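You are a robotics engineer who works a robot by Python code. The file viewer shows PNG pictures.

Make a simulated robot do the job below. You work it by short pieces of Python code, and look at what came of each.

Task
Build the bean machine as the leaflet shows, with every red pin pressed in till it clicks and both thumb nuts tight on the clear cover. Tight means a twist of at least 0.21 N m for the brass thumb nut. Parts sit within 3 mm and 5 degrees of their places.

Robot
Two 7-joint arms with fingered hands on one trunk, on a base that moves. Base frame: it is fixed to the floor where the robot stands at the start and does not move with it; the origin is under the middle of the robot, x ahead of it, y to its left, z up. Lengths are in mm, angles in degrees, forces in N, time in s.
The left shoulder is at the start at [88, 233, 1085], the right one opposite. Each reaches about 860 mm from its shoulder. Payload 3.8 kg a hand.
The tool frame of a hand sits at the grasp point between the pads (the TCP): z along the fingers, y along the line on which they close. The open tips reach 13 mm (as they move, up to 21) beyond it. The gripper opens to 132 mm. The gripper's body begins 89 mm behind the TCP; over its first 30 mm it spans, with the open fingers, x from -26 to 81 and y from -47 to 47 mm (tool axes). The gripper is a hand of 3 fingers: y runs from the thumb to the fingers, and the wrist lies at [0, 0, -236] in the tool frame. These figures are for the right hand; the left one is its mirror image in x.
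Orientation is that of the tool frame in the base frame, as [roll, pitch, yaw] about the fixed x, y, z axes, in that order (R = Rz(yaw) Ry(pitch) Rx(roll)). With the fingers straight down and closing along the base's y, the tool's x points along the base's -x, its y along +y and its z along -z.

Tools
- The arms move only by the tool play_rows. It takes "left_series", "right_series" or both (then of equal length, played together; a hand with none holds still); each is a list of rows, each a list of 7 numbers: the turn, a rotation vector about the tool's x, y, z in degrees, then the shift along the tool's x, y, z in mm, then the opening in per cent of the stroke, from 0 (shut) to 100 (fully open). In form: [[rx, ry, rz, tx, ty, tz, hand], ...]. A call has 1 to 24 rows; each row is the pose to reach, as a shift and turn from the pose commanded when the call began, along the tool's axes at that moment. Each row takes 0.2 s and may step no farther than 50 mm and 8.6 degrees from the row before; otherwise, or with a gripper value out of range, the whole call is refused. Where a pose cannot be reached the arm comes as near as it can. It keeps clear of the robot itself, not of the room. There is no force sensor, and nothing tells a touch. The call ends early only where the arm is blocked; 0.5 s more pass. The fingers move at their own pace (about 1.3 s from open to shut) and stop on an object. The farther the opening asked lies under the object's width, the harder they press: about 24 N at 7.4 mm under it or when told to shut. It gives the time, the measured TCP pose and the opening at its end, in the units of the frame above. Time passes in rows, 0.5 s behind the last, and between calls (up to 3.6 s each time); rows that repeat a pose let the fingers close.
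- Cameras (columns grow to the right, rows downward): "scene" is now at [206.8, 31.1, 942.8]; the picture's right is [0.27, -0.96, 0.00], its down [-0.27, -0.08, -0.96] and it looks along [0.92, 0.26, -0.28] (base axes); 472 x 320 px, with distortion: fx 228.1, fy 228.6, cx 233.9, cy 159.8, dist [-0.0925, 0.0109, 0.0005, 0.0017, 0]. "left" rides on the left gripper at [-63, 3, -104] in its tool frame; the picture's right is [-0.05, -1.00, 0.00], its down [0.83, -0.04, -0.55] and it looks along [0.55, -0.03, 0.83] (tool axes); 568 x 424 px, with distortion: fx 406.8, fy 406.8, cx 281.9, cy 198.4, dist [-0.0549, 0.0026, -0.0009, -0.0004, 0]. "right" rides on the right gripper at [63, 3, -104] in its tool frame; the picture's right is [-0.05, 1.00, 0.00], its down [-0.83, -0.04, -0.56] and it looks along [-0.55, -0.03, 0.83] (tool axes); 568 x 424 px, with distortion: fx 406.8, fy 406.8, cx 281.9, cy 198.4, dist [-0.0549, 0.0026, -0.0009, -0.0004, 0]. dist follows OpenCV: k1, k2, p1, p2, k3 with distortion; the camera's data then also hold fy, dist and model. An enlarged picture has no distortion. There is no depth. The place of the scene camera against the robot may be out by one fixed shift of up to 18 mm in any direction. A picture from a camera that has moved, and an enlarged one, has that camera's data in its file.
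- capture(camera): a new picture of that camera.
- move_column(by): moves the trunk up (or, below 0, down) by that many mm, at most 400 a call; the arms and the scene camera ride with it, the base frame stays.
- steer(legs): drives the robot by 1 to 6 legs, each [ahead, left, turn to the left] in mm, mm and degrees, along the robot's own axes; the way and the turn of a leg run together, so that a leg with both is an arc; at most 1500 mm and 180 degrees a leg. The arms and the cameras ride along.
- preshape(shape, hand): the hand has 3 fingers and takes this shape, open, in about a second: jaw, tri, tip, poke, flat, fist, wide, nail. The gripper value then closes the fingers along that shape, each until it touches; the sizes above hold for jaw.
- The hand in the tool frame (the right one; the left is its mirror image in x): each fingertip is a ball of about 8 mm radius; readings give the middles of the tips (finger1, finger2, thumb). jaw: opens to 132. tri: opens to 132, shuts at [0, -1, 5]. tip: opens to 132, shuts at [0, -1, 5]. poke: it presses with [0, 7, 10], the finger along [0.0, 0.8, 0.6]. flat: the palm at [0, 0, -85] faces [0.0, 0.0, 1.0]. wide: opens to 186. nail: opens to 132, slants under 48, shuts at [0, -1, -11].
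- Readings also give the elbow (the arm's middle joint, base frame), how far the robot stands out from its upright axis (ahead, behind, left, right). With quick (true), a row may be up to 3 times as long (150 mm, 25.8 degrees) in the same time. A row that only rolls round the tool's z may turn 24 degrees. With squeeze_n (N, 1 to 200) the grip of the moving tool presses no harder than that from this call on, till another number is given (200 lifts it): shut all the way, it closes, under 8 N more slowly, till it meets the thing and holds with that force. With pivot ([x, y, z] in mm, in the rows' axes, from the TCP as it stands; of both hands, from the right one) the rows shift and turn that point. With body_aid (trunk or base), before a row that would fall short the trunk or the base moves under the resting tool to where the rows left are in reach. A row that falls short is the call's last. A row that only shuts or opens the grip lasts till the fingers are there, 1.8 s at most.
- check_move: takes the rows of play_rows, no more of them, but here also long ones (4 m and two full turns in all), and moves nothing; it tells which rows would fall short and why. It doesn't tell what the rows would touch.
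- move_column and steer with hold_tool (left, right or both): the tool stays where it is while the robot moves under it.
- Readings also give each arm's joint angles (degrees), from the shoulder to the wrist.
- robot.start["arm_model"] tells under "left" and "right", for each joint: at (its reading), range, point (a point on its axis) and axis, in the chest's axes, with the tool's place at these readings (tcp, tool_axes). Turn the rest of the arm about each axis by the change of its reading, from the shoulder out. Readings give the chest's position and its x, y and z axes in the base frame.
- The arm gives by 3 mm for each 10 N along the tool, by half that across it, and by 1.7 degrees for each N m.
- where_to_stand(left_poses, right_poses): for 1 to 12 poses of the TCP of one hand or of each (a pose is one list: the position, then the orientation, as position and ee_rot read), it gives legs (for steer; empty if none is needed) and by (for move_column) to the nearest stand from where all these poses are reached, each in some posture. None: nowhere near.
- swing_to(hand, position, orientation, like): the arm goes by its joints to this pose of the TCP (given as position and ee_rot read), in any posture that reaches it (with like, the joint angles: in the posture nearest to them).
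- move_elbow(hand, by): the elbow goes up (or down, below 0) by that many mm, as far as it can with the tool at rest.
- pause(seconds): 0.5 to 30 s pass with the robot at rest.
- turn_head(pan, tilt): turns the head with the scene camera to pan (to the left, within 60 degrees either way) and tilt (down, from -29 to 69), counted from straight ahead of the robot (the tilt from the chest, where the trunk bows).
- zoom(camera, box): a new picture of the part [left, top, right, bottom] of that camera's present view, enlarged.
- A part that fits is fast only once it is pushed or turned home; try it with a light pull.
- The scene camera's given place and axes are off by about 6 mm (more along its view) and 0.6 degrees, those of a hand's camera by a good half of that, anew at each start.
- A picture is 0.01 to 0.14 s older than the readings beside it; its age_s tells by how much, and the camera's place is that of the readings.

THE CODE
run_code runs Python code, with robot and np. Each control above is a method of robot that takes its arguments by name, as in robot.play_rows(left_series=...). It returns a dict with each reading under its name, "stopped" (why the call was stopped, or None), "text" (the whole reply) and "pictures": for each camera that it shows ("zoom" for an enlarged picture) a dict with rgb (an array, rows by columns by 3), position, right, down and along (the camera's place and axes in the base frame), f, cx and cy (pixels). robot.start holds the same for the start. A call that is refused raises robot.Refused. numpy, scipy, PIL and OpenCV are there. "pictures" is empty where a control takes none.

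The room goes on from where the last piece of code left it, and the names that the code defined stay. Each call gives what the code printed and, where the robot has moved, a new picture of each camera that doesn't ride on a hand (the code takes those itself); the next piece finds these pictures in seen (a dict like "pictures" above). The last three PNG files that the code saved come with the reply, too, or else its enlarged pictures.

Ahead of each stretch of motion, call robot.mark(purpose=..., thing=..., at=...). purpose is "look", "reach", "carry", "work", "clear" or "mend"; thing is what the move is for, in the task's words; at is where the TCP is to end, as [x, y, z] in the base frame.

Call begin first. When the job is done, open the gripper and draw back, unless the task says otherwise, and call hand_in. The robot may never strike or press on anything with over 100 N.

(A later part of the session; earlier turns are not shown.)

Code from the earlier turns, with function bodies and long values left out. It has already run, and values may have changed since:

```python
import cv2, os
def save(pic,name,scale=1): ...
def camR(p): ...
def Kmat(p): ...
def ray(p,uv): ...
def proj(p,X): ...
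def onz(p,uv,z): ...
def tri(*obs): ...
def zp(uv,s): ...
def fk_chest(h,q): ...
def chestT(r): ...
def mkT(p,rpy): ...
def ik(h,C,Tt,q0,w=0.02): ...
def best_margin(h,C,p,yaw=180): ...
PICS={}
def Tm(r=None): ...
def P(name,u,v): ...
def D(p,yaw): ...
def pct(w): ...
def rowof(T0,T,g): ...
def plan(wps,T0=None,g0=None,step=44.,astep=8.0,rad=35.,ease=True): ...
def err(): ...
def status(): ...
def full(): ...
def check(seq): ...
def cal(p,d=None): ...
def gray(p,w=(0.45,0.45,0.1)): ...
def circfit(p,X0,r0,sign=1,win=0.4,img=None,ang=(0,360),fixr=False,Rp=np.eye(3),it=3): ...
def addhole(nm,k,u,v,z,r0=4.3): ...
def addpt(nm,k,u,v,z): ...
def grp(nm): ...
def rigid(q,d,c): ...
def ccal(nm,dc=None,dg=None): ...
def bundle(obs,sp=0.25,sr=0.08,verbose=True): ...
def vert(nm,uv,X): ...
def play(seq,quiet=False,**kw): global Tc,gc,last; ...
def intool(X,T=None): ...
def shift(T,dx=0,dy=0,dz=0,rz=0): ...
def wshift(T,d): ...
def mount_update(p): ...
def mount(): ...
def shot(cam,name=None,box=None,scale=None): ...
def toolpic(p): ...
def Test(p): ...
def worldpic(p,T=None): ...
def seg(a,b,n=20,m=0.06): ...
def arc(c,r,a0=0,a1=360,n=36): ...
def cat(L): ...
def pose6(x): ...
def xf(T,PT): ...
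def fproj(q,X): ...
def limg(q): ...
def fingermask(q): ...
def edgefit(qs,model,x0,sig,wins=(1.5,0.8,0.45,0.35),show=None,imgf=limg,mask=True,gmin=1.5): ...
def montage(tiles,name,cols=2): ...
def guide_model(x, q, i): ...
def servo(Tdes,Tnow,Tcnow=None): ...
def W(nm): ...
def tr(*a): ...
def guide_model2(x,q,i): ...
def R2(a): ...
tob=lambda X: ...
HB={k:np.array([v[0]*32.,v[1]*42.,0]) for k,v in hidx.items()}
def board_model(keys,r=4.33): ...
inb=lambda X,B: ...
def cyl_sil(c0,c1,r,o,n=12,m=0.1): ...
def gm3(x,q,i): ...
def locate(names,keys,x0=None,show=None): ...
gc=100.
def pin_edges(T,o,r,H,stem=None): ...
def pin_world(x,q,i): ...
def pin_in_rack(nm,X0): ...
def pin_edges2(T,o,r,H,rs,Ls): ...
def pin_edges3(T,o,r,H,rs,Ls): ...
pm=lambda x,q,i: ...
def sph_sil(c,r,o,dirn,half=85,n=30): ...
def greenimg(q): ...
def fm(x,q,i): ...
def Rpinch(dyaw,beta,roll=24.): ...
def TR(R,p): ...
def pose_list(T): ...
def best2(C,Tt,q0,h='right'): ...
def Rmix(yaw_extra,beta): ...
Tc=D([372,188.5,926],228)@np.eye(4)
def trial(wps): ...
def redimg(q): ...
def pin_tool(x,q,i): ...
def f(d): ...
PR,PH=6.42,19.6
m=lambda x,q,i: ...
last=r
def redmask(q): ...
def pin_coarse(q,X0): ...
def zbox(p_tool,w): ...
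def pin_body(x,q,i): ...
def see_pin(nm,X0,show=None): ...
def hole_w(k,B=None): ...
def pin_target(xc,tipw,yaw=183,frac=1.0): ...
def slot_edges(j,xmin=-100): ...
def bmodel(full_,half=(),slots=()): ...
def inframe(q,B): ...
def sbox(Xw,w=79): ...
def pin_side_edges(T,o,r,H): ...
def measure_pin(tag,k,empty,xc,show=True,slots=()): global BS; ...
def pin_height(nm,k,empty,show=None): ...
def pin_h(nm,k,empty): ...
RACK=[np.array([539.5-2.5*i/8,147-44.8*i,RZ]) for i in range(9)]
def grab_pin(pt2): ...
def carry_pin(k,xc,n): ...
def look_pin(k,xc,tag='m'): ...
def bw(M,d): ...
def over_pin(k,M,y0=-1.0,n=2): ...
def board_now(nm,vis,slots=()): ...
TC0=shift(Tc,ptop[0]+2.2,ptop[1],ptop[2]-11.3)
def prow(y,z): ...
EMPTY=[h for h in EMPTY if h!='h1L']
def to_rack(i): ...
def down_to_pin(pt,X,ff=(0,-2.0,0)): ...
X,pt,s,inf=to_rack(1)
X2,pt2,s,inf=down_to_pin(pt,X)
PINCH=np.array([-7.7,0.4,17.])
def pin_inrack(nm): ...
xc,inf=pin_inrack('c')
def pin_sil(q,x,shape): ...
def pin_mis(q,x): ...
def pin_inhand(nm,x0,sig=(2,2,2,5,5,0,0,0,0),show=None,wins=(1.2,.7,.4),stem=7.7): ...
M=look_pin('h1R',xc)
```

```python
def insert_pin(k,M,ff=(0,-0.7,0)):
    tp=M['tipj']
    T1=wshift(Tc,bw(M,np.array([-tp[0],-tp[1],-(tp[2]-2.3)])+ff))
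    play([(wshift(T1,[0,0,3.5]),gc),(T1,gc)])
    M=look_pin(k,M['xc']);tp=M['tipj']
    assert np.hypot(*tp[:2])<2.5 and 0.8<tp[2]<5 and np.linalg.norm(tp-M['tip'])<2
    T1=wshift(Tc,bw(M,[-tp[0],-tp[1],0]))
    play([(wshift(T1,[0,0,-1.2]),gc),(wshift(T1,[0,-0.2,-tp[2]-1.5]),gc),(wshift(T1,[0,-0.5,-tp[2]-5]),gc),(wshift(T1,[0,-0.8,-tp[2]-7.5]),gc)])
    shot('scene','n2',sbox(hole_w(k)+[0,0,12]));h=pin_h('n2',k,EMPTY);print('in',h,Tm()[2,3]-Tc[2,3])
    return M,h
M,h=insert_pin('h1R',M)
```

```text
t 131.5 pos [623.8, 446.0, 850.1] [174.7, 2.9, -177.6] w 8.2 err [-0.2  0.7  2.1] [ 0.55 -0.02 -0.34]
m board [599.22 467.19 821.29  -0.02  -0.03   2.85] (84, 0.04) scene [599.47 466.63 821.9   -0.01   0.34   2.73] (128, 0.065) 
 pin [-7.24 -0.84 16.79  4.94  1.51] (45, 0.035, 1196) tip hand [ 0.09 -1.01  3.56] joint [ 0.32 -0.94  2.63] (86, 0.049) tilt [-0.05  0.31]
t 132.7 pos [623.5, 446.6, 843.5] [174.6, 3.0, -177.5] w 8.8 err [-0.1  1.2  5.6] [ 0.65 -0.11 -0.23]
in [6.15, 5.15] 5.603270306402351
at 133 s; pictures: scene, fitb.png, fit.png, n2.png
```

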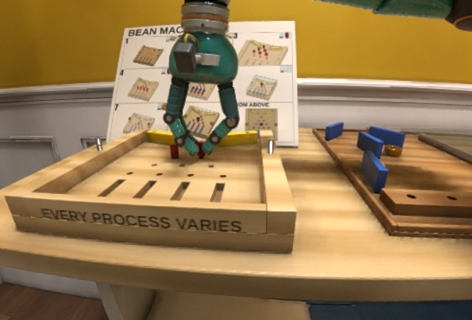

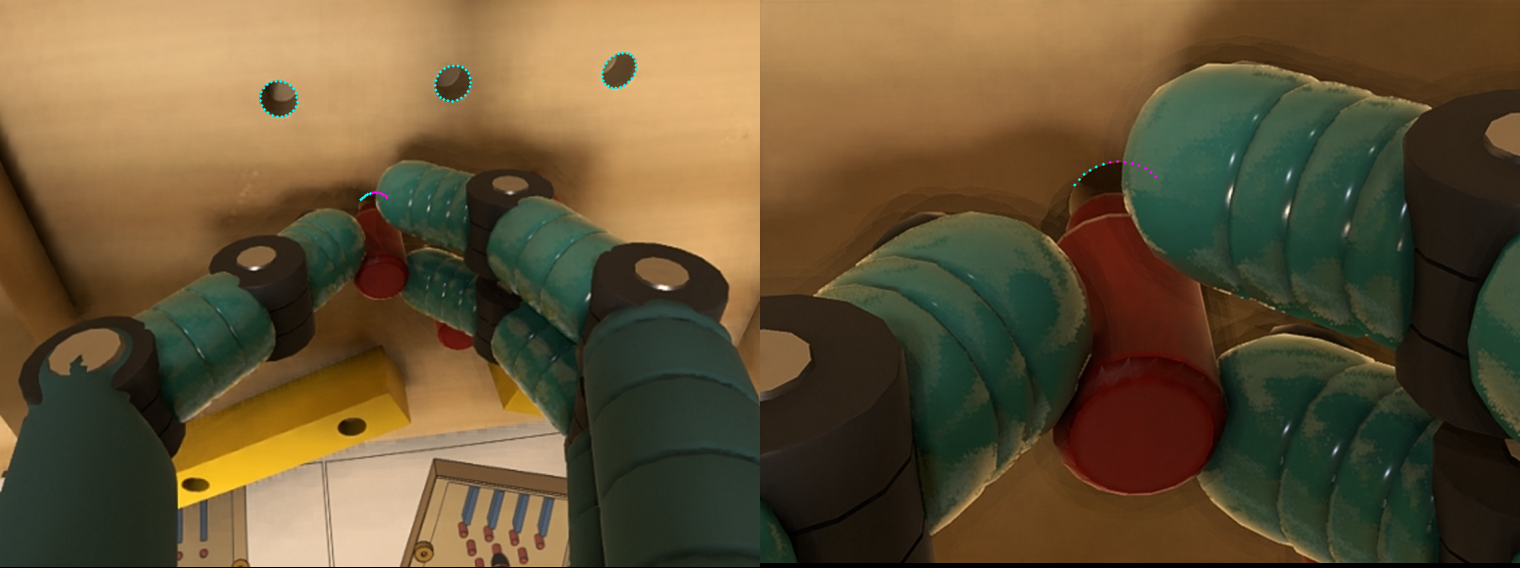

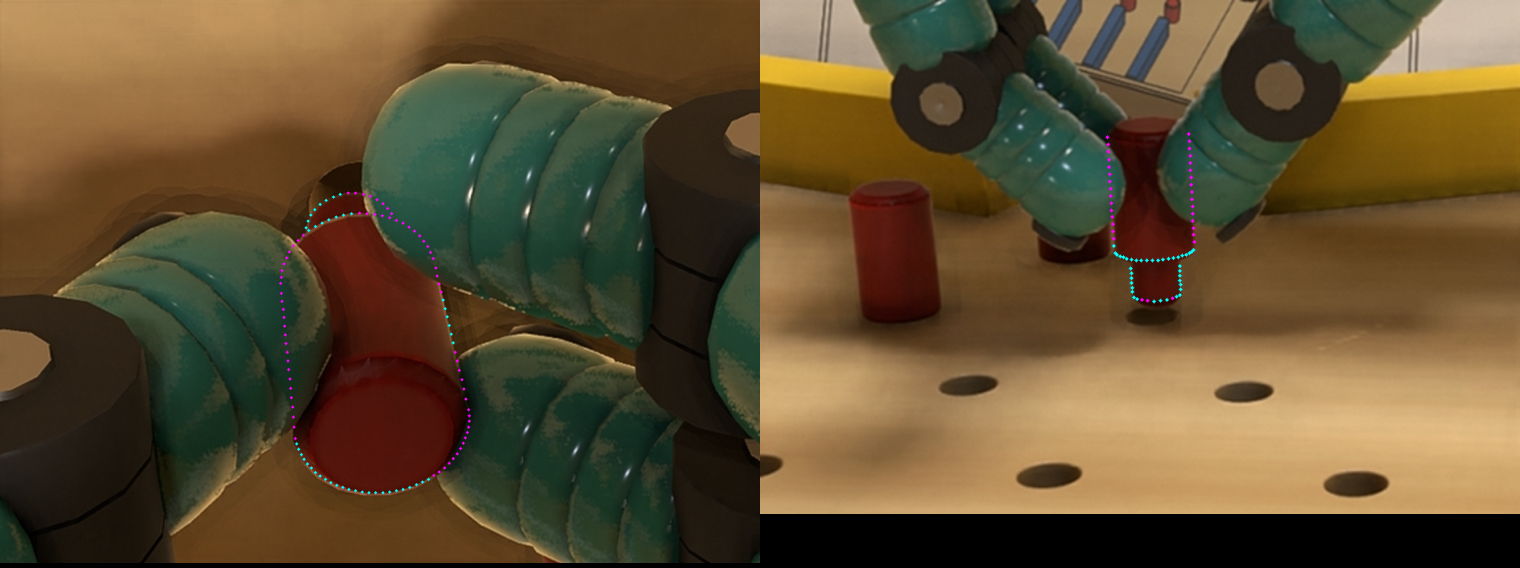

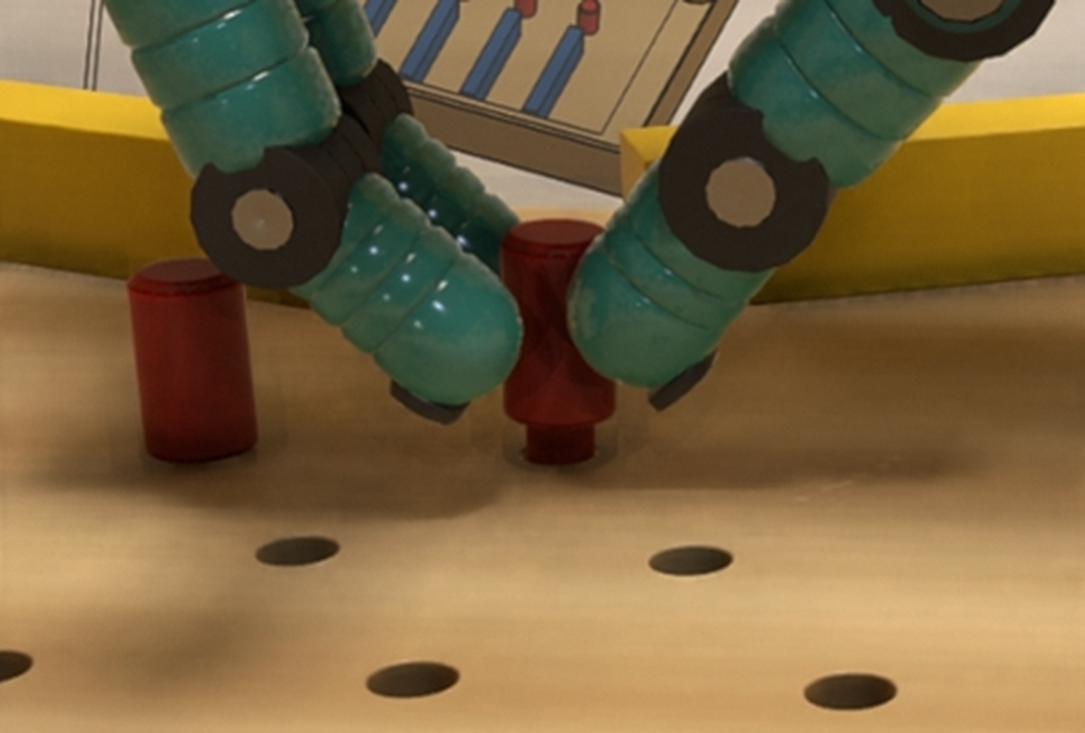

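```python
def vis_for(k): return [h for h in EMPTY if h!=k and HB[h][0]<=HB[k][0] and HB[h][0]>=HB[k][0]-40]
def press_pin(k,M,n,slots=()):
    global TC0,EMPTY
    Th,e=over_pin(k,M,y0=-4.0,n=n)
    shot('right','p0');Bh,inf=board_now('p0',vis_for(k),slots)
    shot('scene','p1',sbox(hole_w(k)+[0,0,22]));h=pin_h('p1',k,EMPTY)
    T=Test(PICS['p0']);ptop=intool(hole_w(k,Bh)+[0,0,26.5],T);print('ptop',ptop,inf,'h',h)
    assert np.linalg.norm(ptop-[-2.2,-4,17])<4.5 and 3<np.mean(h)<7.5
    TC0=shift(Tc,ptop[0]+2.2,ptop[1],ptop[2]-11.3)
    play([prow(-3.8,-1),prow(-2.2,2),prow(-0.3,4.5),prow(0.3,9),prow(0.5,12.5),prow(0.8,16)])
    shot('scene','p2',sbox(hole_w(k)+[0,0,22]));h=pin_h('p2',k,EMPTY);print('pressed',h,last['right_fingertips'])
    if max(h)<1.0: EMPTY=[x for x in EMPTY if x!=k]
    return h
h=press_pin('h1R',M,3)
```

```text
t 135.4 pos [630.9, 449.8, 865.8] [179.5, 0.2, -177.5] w 0.0 err [ 1.2 -1.5  3.1] [ 0.51 -0.18 -0.5 ]
ptop [-1.99 -2.42 16.76] (72, 0.041) h [6.35, 4.9]
t 136.9 pos [629.7, 450.5, 849.4] [179.0, 0.5, -177.4] w 0.0 err [0.1 2.4 8.1] [ 1.02 -0.45 -0.4 ]
pressed [0.45, 0.45] [[12.0, 0.9, 2.8], [-11.6, 2.1, 2.4], [-0.5, 1.9, -0.9]]
at 137 s; pictures: scene, p0.png, p1.png, p2.png
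```

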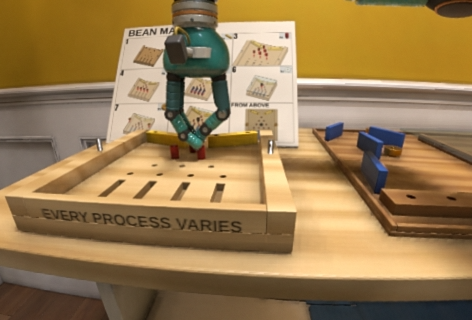

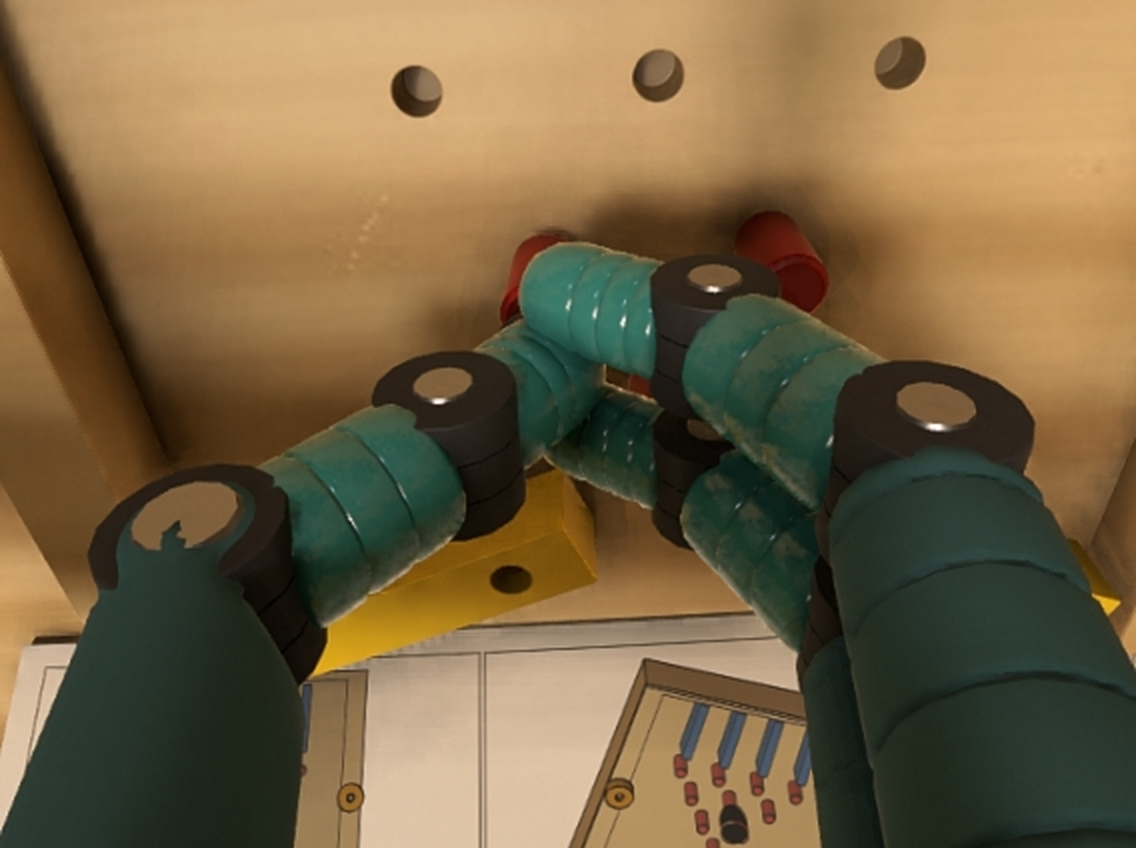

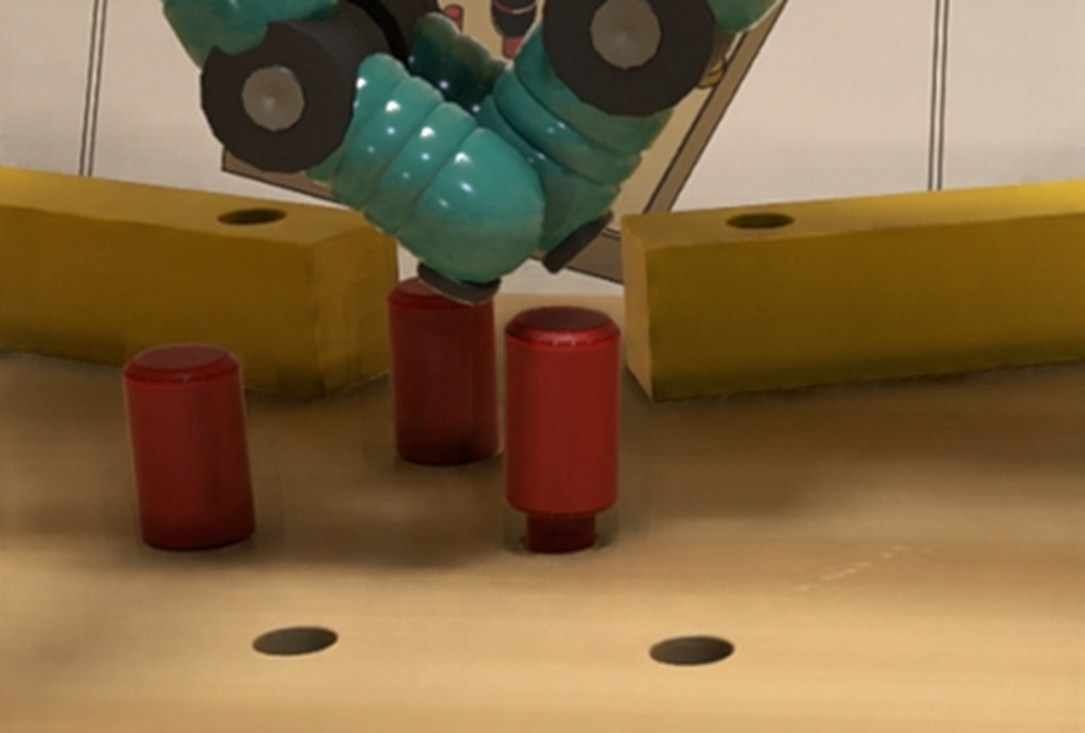

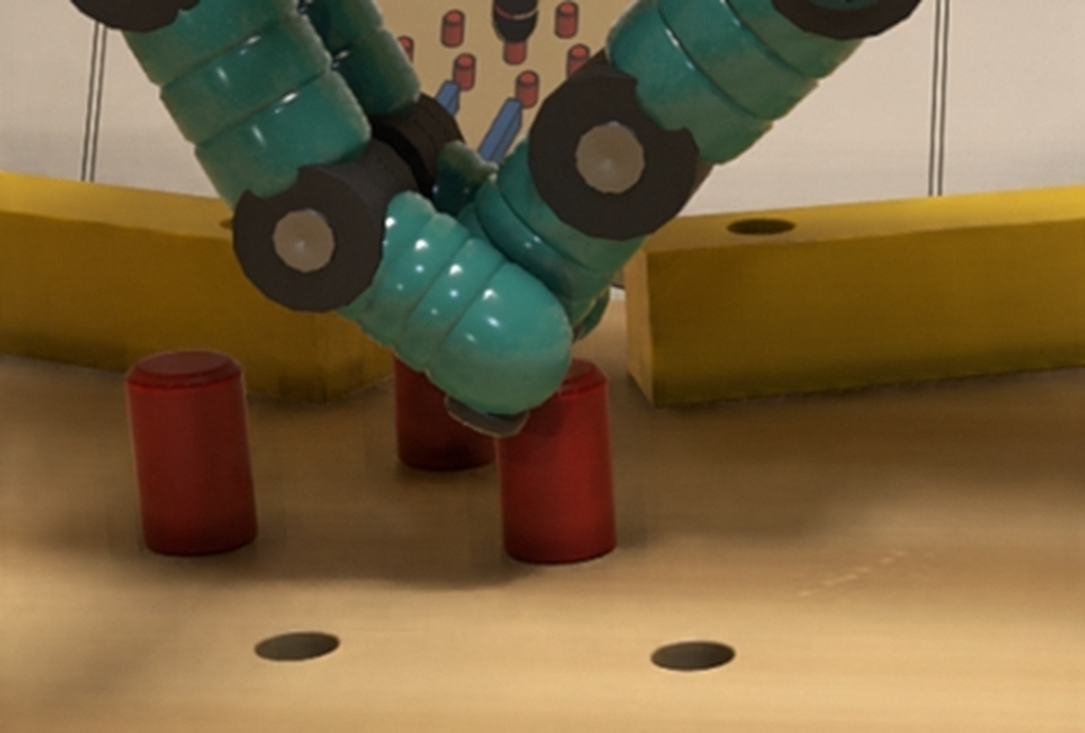

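```python
play([prow(1.5,20.5)])
shot('scene','p2',sbox(hole_w('h1R')+[0,0,22]));print('pressed',pin_h('p2','h1R',EMPTY))
def grab_pin(pt2):
    d=pt2-PINCH;d[2]=0 if abs(d[2])<1 else d[2]
    T0=shift(Tc,*d)
    play([(T0,pct(17)),(T0,pct(13)),(T0,pct(6))],squeeze_n=5)
    shot('right','c',[215,120,355,240])
    xc,sd,inf=pin_inhand('c',[*PINCH,0,0,0],sig=(2,2,.7,5,5,0,0,0,0),stem=0.2);xc[8]=7.7;print('gripped',xc[:5],inf)
    return xc,inf
def fetch(i,lastk):
    X,pt,s,inf=to_rack(i)
    shot('scene','q',sbox(hole_w(lastk)+[0,0,12]));print('last pin',pin_h('q',lastk,EMPTY))
    assert s>0.8 and inf[0]>80 and np.linalg.norm(X-RACK[i])<4
    X2,pt2,s,inf=down_to_pin(pt,X,ff=(0,-0.8,0))
    assert s>0.8 and inf[0]>80 and np.linalg.norm(pt2-PINCH)<3.5
    xc,inf=grab_pin(pt2)
    assert np.linalg.norm(xc[:3]-PINCH)<2.5 and max(abs(xc[3:5]))<7
    return xc
xc=fetch(2,'h1R')
```

```text
t 137.4 pos [630.5, 447.6, 849.9] [178.9, 0.4, -177.4] w 0.0 err [ 0.8  0.2 13.1] [ 1.12 -0.35 -0.4 ]
pressed [0.4, 0.45]
t 140.3 pos [531.1, 57.2, 878.5] [179.5, 0.0, -177.3] w 21.8 err [-1.8 -0.2  1.5] [ 0.5   0.02 -0.3 ]
a pin [539.03  56.16 822.76] tool [-7.96 -1.26 54.93] fill 0.96 (102, 0.04)
last pin [0.4, 0.5]
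t 141.3 pos [529.6, 54.8, 838.0] [179.7, 0.0, -177.4] w 21.8 err [-3.7 -0.2 -1.1] [ 0.3   0.01 -0.4 ]
b pin [538.82  55.67 822.08] tool [-9.24  0.84 15.86] fill 0.92 (102, 0.039)
t 143.2 pos [532.4, 56.7, 840.6] [179.7, 0.0, -177.4] w 11.0 err [-2.4  1.2  0.4] [ 0.3   0.01 -0.4 ]
gripped [-6.84 -0.5  17.05  2.82  0.66] (71, 0.018, 2269)
at 143 s; pictures: scene, q.png, b.png, c.png
```

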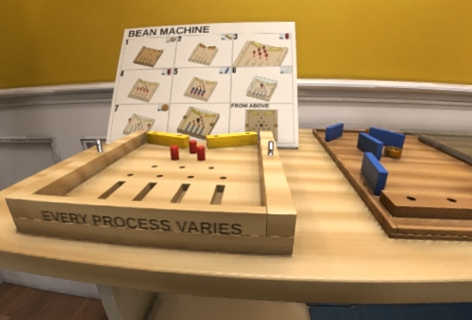

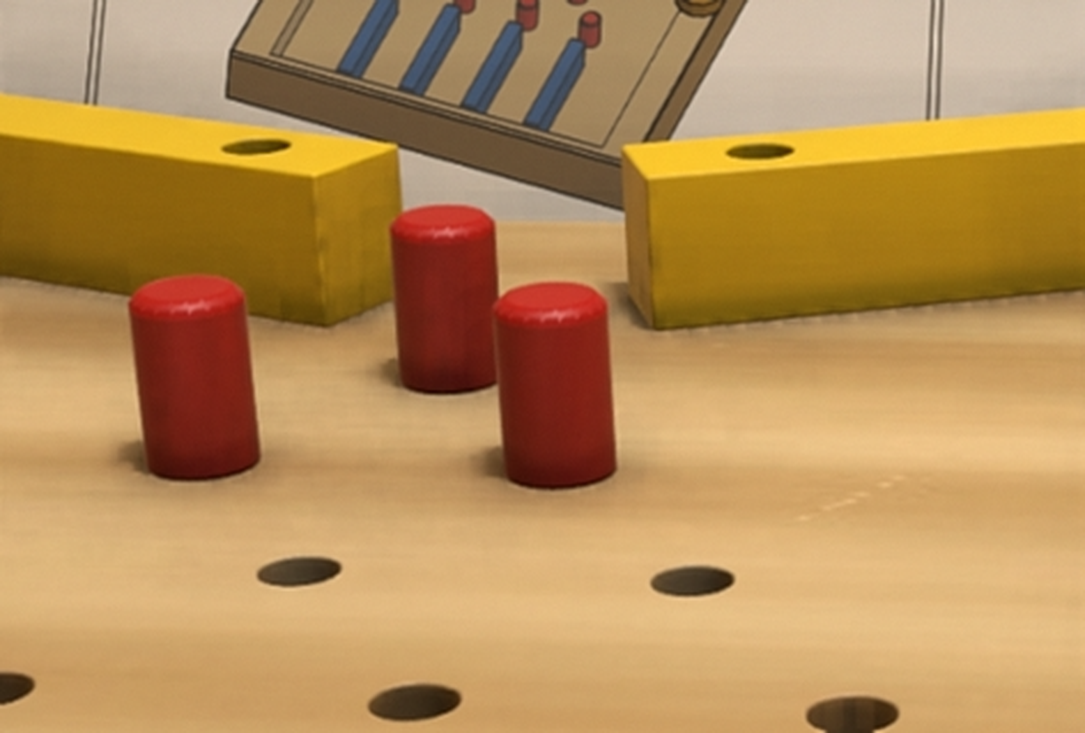

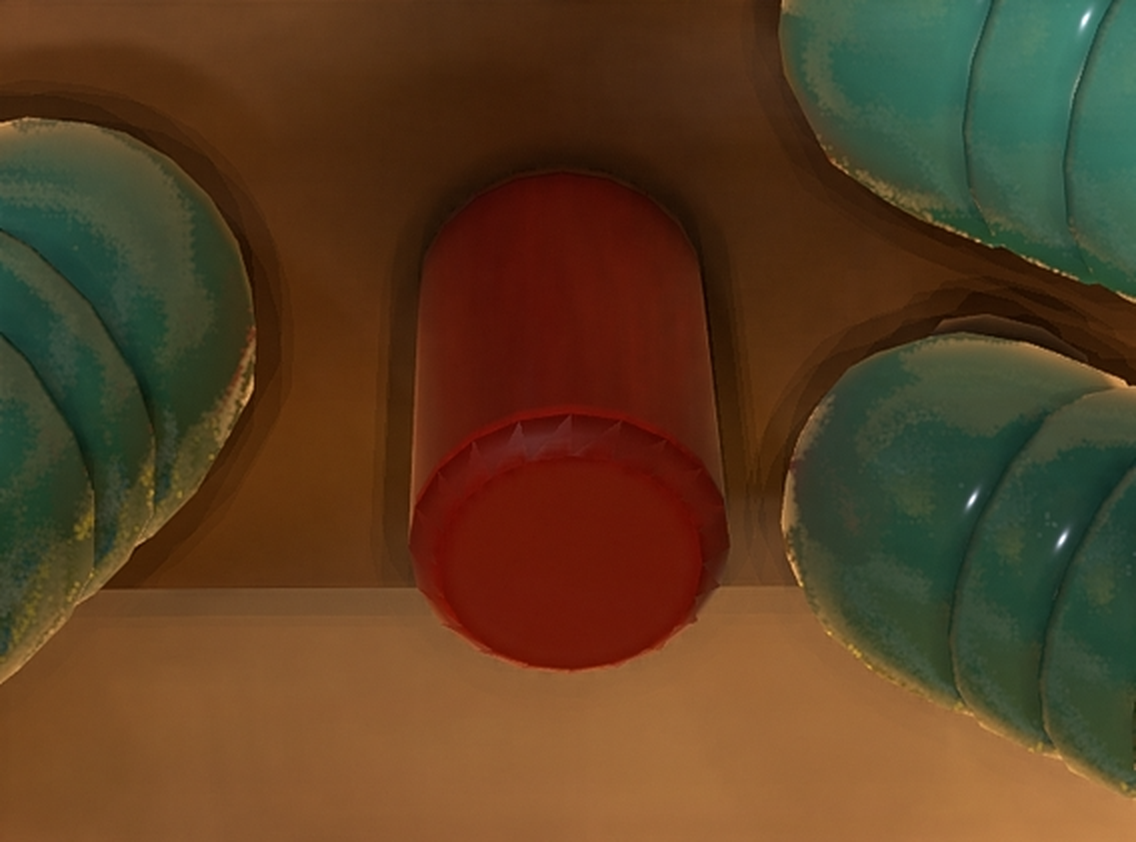

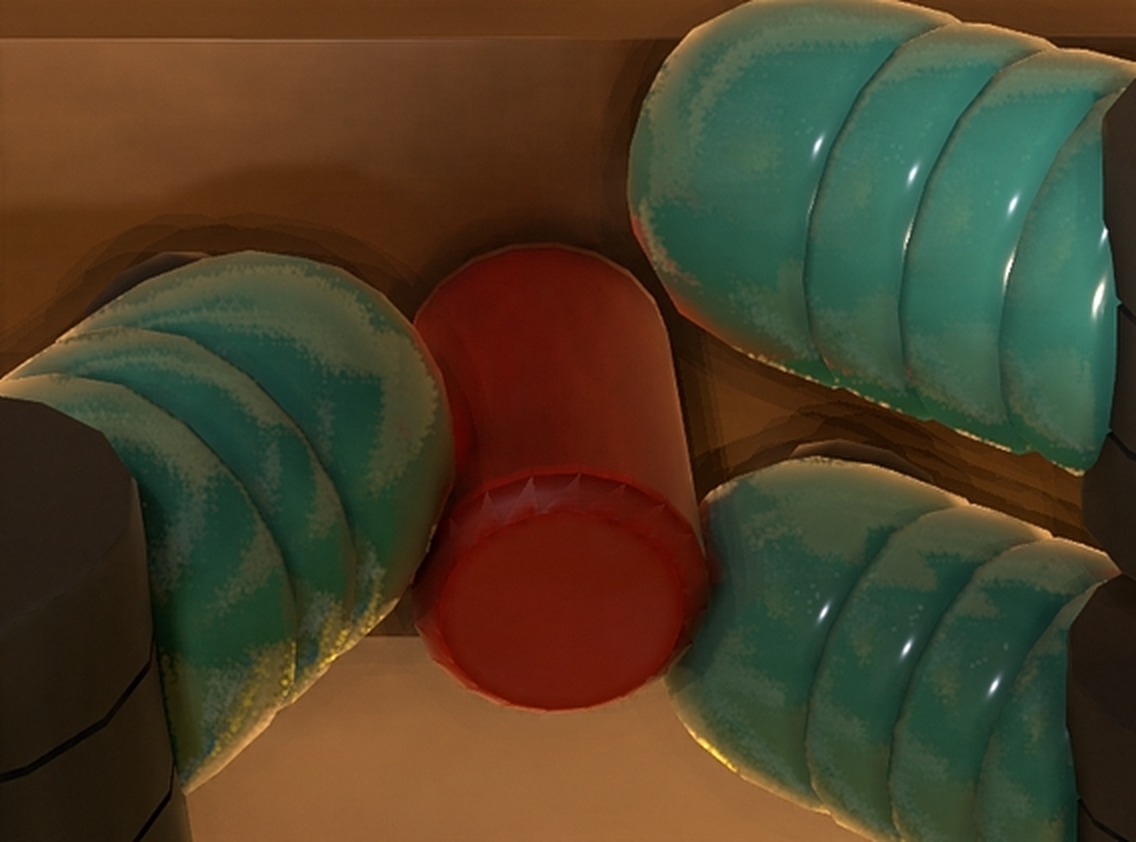

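```python
SLOTS=()
def look_pin(k,xc,tag='m'):
    shot('right',tag+'0');shot('right',tag+'1',[215,105,355,240]);shot('scene',tag+'2',sbox(hole_w(k)+[0,0,12]))
    return measure_pin(tag,k,EMPTY,xc,slots=SLOTS)
def press_pin(k,M,n):
    global TC0,EMPTY
    Th,e=over_pin(k,M,y0=-4.0,n=n)
    shot('right','p0');Bh,inf=board_now('p0',vis_for(k),SLOTS)
    shot('scene','p1',sbox(hole_w(k)+[0,0,22]));h=pin_h('p1',k,EMPTY)
    T=Test(PICS['p0']);ptop=intool(hole_w(k,Bh)+[0,0,26.5],T);print('ptop',ptop,inf,'h',h)
    assert np.linalg.norm(ptop-[-2.2,-4,17])<4.5 and 3<np.mean(h)<7.5
    TC0=shift(Tc,ptop[0]+2.2,ptop[1],ptop[2]-11.3)
    play([prow(-3.8,-1),prow(-2.2,2),prow(-0.3,4.5),prow(0.3,9),prow(0.6,13),prow(1.0,17),prow(1.3,19.5)])
    shot('scene','p2',sbox(hole_w(k)+[0,0,22]));h=pin_h('p2',k,EMPTY);print('pressed',h,last['right_fingertips'])
    if max(h)<1.0: EMPTY=[x for x in EMPTY if x!=k]
    return h
def place(k,xc,n):
    M=carry_pin(k,xc,n)
    assert np.hypot(*M['tipj'][:2])<5 and np.linalg.norm(M['tipj']-M['tip'])<2.2 and max(abs(np.degrees(M['Pj'][:2,2])))<4
    M,h=insert_pin(k,M,ff=(0,-0.4,0))
    assert 3.5<np.mean(h)<7.0
    return press_pin(k,M,n)
place('h2L',xc,4)
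```

```text
t 146.9 pos [588.7, 508.1, 859.7] [176.8, 0.6, -177.5] w 8.1 err [-0.6 -0.1  3. ] [ 0.38  0.07 -0.46]
m board [598.97 466.52 821.96   0.04  -0.     2.8 ] (140, 0.045) scene [599.62 466.72 821.77   0.03   0.36   2.83] (111, 0.078) 
 pin [-6.82 -0.65 17.01  4.38  0.85] (50, 0.026, 1270) tip hand [-1.04 -0.35 11.9 ] joint [-0.61 -0.29 10.64] (93, 0.053) tilt [-1.58 -1.21]
t 147.6 pos [589.5, 507.3, 851.3] [176.7, 0.6, -177.5] w 8.1 err [-0.4 -0.9  3. ] [ 0.48  0.08 -0.46]
m board [598.58 466.58 821.92   0.02   0.     2.83] (134, 0.045) scene [599.76 466.67 821.73   0.06   0.35   2.86] (109, 0.073) 
 pin [-6.8  -0.62 17.1   4.13  1.21] (50, 0.029, 1416) tip hand [-0.28 -0.94  3.35] joint [ 0.17 -0.95  2.12] (91, 0.064) tilt [-1.87 -0.95]
t 148.8 pos [591.2, 509.8, 844.7] [176.6, 0.7, -177.5] w 8.1 err [1.5 1.5 6. ] [ 0.58 -0.02 -0.46]
in [6.25, 6.4] 5.9876798661997555
t 151.3 pos [595.5, 512.8, 866.0] [179.6, 0.3, -177.4] w 0.0 err [ 0.9 -0.7  3.4] [ 0.41 -0.28 -0.4 ]
ptop [-1.48 -4.81 17.64] (120, 0.045) h [6.25, 5.75]
t 153.1 pos [591.6, 508.8, 852.9] [179.1, 0.2, -177.3] w 0.0 err [-2.6  1.4 16.1] [ 0.91 -0.15 -0.3 ]
pressed [0.65, 0.4] [[12.3, 2.3, 3.0], [-11.5, 1.9, 2.3], [-0.4, -0.9, 1.0]]
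at 153 s; pictures: scene, p0.png, p1.png, p2.png
```

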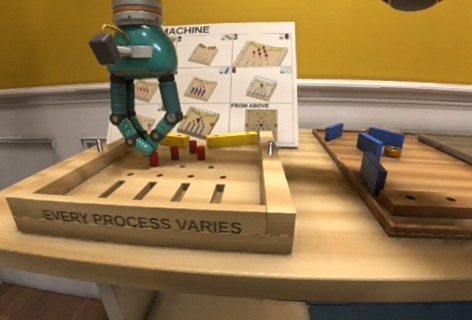

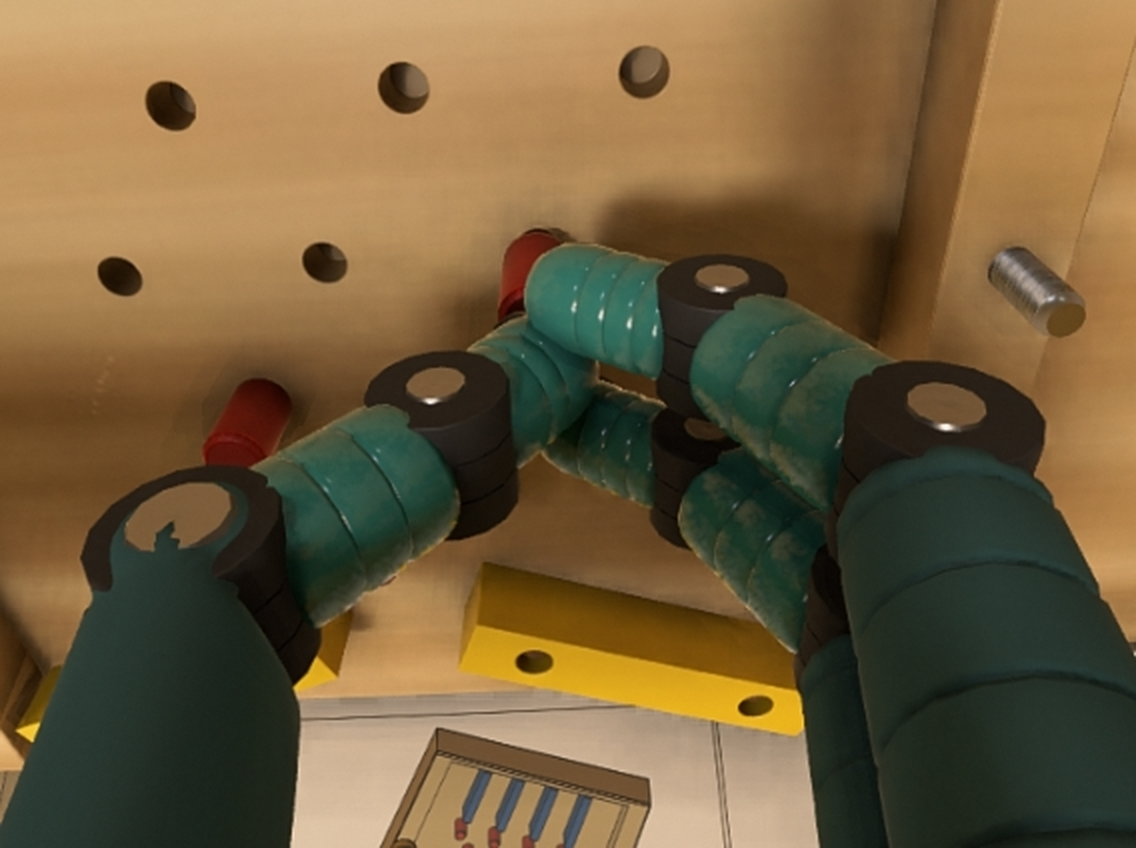

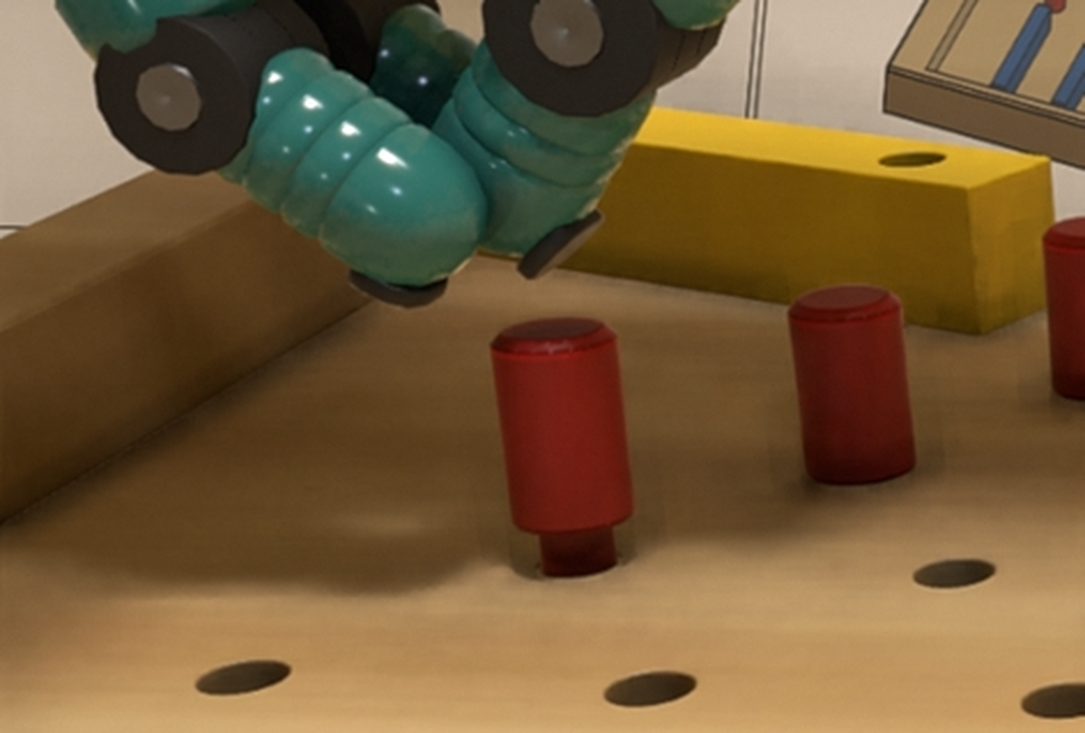

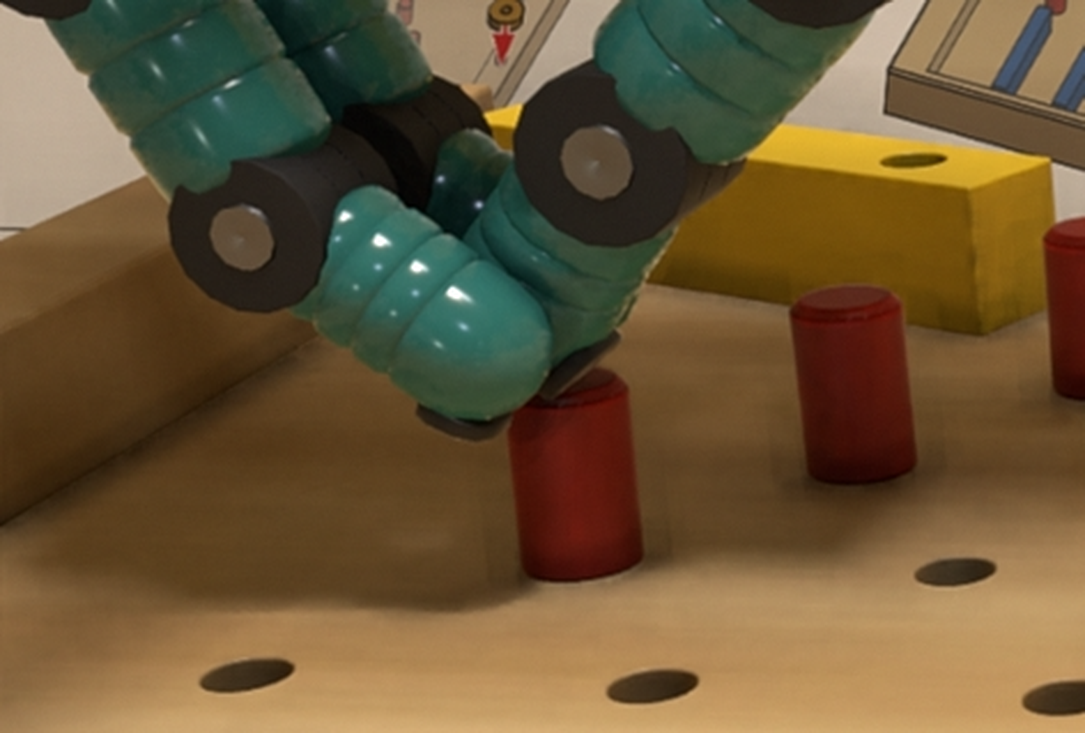

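```python
def prow(y,z): return (shift(TC0,-1.2*np.clip(z/15,0,1),-y,min(z,18.5)),0)
xc=fetch(3,'h2L')
place('h2M',xc,5)
```

```text
t 156.3 pos [529.6, 12.3, 875.0] [179.5, -0.2, -177.5] w 18.6 err [-3.  -0.3 -2. ] [ 0.49  0.22 -0.5 ]
a pin [537.72  11.48 822.07] tool [-8.99 -1.12 53.47] fill 0.94 (102, 0.044)
last pin [0.6, 0.45]
t 157.4 pos [529.6, 11.7, 840.3] [179.6, -0.2, -177.5] w 18.6 err [-4.4  1.4 -0.2] [ 0.39  0.22 -0.5 ]
b pin [538.44  10.59 822.34] tool [-8.56 -0.3  17.76] fill 0.91 (102, 0.063)
t 159.0 pos [532.6, 10.8, 840.6] [179.6, -0.1, -177.5] w 8.8 err [-2.3  1.1  0.1] [ 0.39  0.12 -0.5 ]
gripped [-6.41  0.34 16.91  3.34  2.83] (50, 0.031, 1647)
t 162.7 pos [590.1, 467.1, 859.7] [176.3, 2.7, -177.6] w 8.9 err [-1.1  1.8  3.5] [ 0.35  0.14 -0.42]
m board [599.03 466.94 822.22  -0.01  -0.01   2.85] (142, 0.038) scene [599.62 466.88 821.66   0.05   0.35   2.85] (102, 0.07) 
 pin [-6.82 -0.02 16.63  3.86  1.45] (46, 0.043, 1363) tip hand [-0.06  1.24 11.98] joint [-0.17  1.28 11.41] (82, 0.05) tilt [-0.2  -0.21]
t 163.6 pos [591.3, 465.5, 851.4] [176.2, 2.7, -177.6] w 6.6 err [-0.2  1.8  4.3] [ 0.45  0.14 -0.41]
m board [599.19 467.32 822.23  -0.02   0.01   2.83] (128, 0.034) scene [599.57 466.72 821.75   0.08   0.3    2.87] (102, 0.06) 
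 pin [-6.91  0.26 16.57  0.92 -1.19] (41, 0.033, 1427) tip hand [ 0.4  -0.18  3.56] joint [ 0.75 -0.15  2.59] (82, 0.082) tilt [2.85 2.84]
t 164.9 pos [591.5, 464.6, 843.7] [176.1, 2.9, -177.7] w 7.9 err [0.7 1.6 6.7] [ 0.55 -0.05 -0.51]
in [7.1, 4.8] 6.675007826814181
t 167.5 pos [596.5, 469.6, 865.2] [179.5, 0.0, -177.2] w 0.0 err [-0.4 -0.2  3.1] [ 0.5   0.03 -0.2 ]
ptop [-2.49 -3.2  17.4 ] (120, 0.037) h [7.05, 4.8]
t 169.2 pos [598.2, 469.2, 850.4] [178.8, 0.3, -177.0] w 0.0 err [-0.4  3.8 12.9] [ 1.21 -0.24  0.  ]
pressed [0.4, 0.4] [[11.6, 1.8, 3.5], [-12.4, 2.2, 2.2], [0.3, 3.4, -1.3]]
at 169 s; pictures: scene, p0.png, p1.png, p2.png
```

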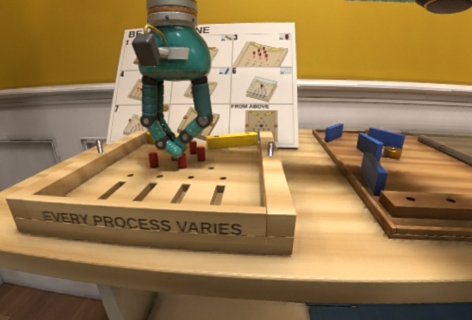

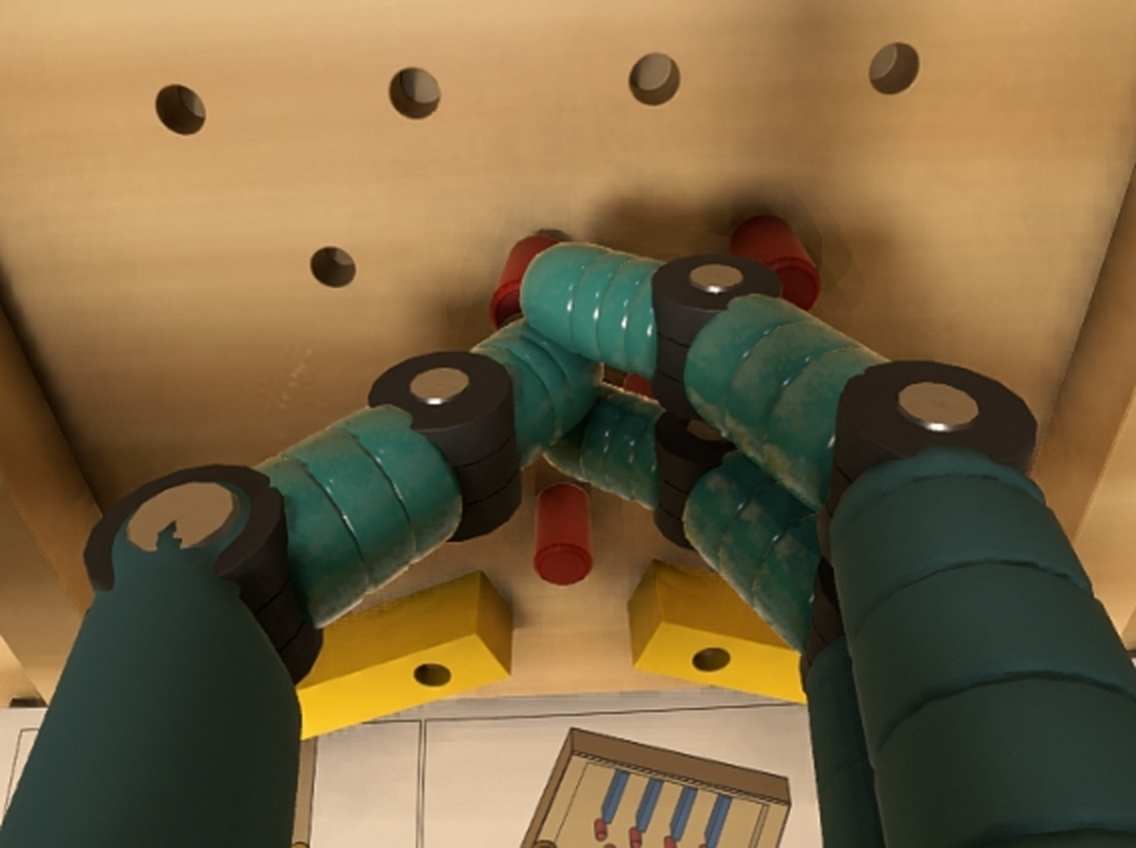

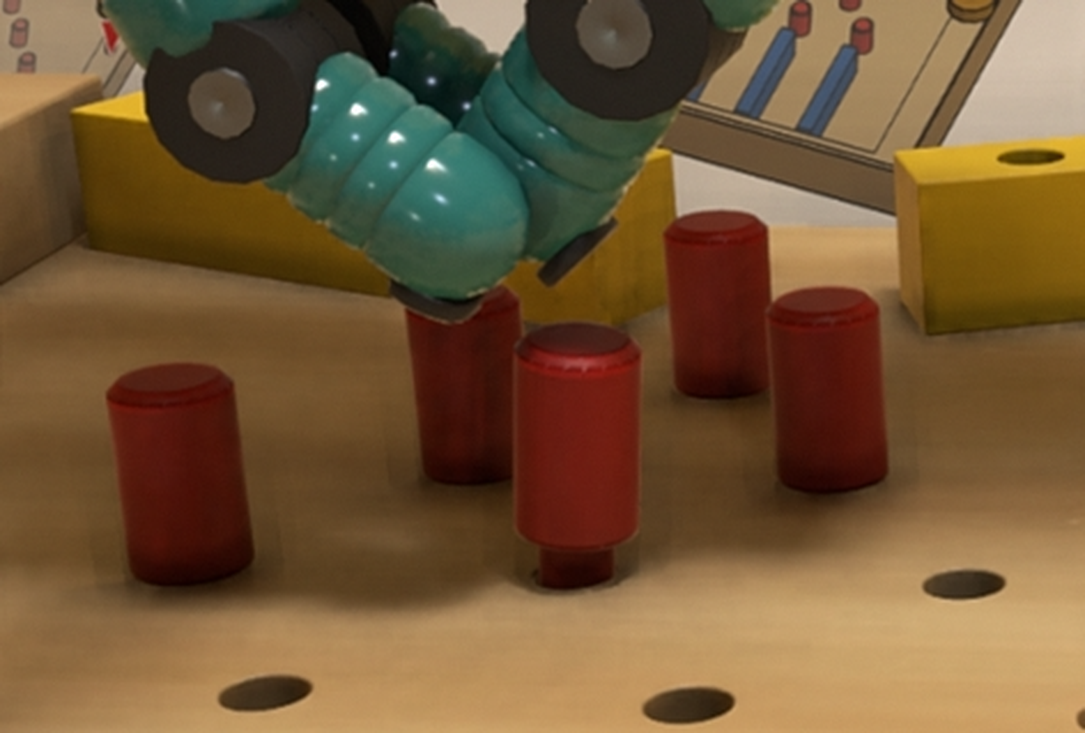

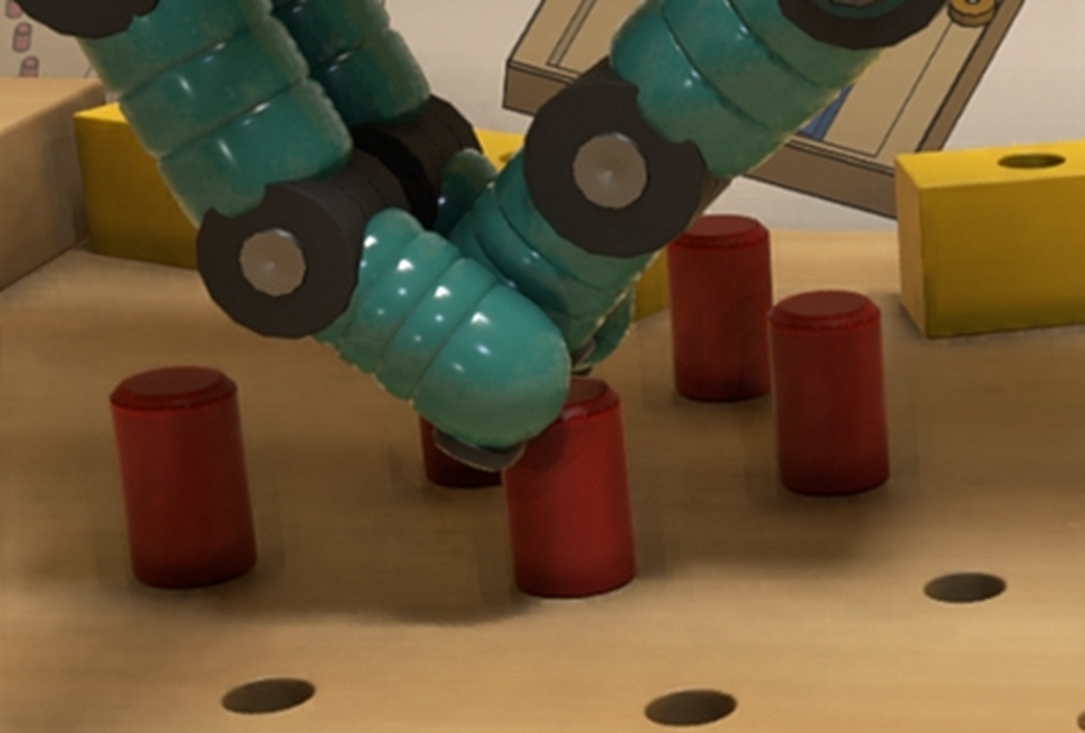

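```python
PINCH=np.array([-8.3,0.2,17.])
def grab_pin(pt2):
    d=pt2-PINCH;d=np.sign(d)*np.maximum(0,abs(d)-[0.7,0.3,0.7])
    T0=shift(Tc,*d)
    play([(T0,pct(17)),(T0,pct(13)),(T0,pct(6))],squeeze_n=5)
    shot('right','c',[215,120,355,240])
    xc,sd,inf=pin_inhand('c',[-7.5,0,17,0,0,0],sig=(2,2,.7,5,5,0,0,0,0),stem=0.2);xc[8]=7.7;print('gripped',xc[:5],inf)
    return xc,inf
xc=fetch(4,'h2M')
place('h2R',xc,6)
```

```text
t 172.4 pos [529.6, -32.5, 877.3] [179.3, -0.1, -177.0] w 19.7 err [-2.6 -0.3  0.3] [ 0.69  0.14 -0.  ]
a pin [538.47 -34.29 822.87] tool [-8.74 -3.16 53.68] fill 0.96 (102, 0.04)
last pin [0.45, 0.4]
t 173.4 pos [530.7, -35.1, 840.3] [179.5, 0.0, -177.1] w 19.7 err [-2.2  1.2 -0. ] [ 0.5   0.03 -0.1 ]
b pin [539.24 -34.1  822.42] tool [-9.05  1.67 17.41] fill 0.93 (102, 0.055)
t 175.1 pos [529.5, -33.5, 840.5] [179.6, 0.0, -177.1] w 7.1 err [-3.4  1.7  0.2] [ 0.4   0.02 -0.1 ]
gripped [-8.36 -0.06 16.89  2.25  1.99] (52, 0.044, 1932)
t 178.9 pos [591.2, 425.9, 856.8] [177.3, 2.0, -177.5] w 5.5 err [-0.4  1.9  0.5] [ 0.44  0.01 -0.41]
m board [599.18 467.24 821.83  -0.03  -0.04   2.85] (102, 0.047) scene [599.59 466.62 821.72   0.04   0.31   2.84] (72, 0.064) 
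 pin [-8.36 -0.28 16.85  2.13  0.13] (61, 0.032, 1825) tip hand [-0.77  1.25  9.93] joint [-0.43  1.29  8.92] (98, 0.066) tilt [0.65 0.71]
t 179.8 pos [592.5, 423.2, 853.5] [177.2, 2.0, -177.5] w 6.1 err [0.4 0.9 3.8] [ 0.54  0.02 -0.4 ]
m board [599.6  467.06 822.19  -0.    -0.     2.83] (72, 0.043) scene [599.36 466.56 821.93   0.03   0.25   2.78] (72, 0.046) 
 pin [-8.57 -0.7  16.73  2.96  1.45] (44, 0.04, 1721) tip hand [ 0.17 -2.05  4.66] joint [ 0.42 -1.98  3.79] (77, 0.063) tilt [-0.62 -0.04]
t 181.1 pos [591.6, 424.5, 842.4] [177.2, 2.1, -177.4] w 6.8 err [-0.  1.  4.] [ 0.55 -0.08 -0.3 ]
in [7.0, 6.3] 4.035473890824051
t 183.7 pos [597.8, 428.4, 865.4] [179.4, 0.2, -177.6] w 0.0 err [-0.9 -0.3  2.1] [ 0.61 -0.17 -0.6 ]
ptop [-3.21 -3.98 17.55] (86, 0.049) h [7.45, 6.15]
t 185.5 pos [600.9, 425.9, 850.7] [179.0, 0.0, -177.2] w 0.0 err [-0.2  2.3 12.2] [ 1.    0.05 -0.2 ]
pressed [0.3, 0.5] [[12.1, 2.4, 3.1], [-12.3, 2.0, 3.3], [-0.4, 2.8, -1.2]]
at 185 s; pictures: scene, p0.png, p1.png, p2.png
```

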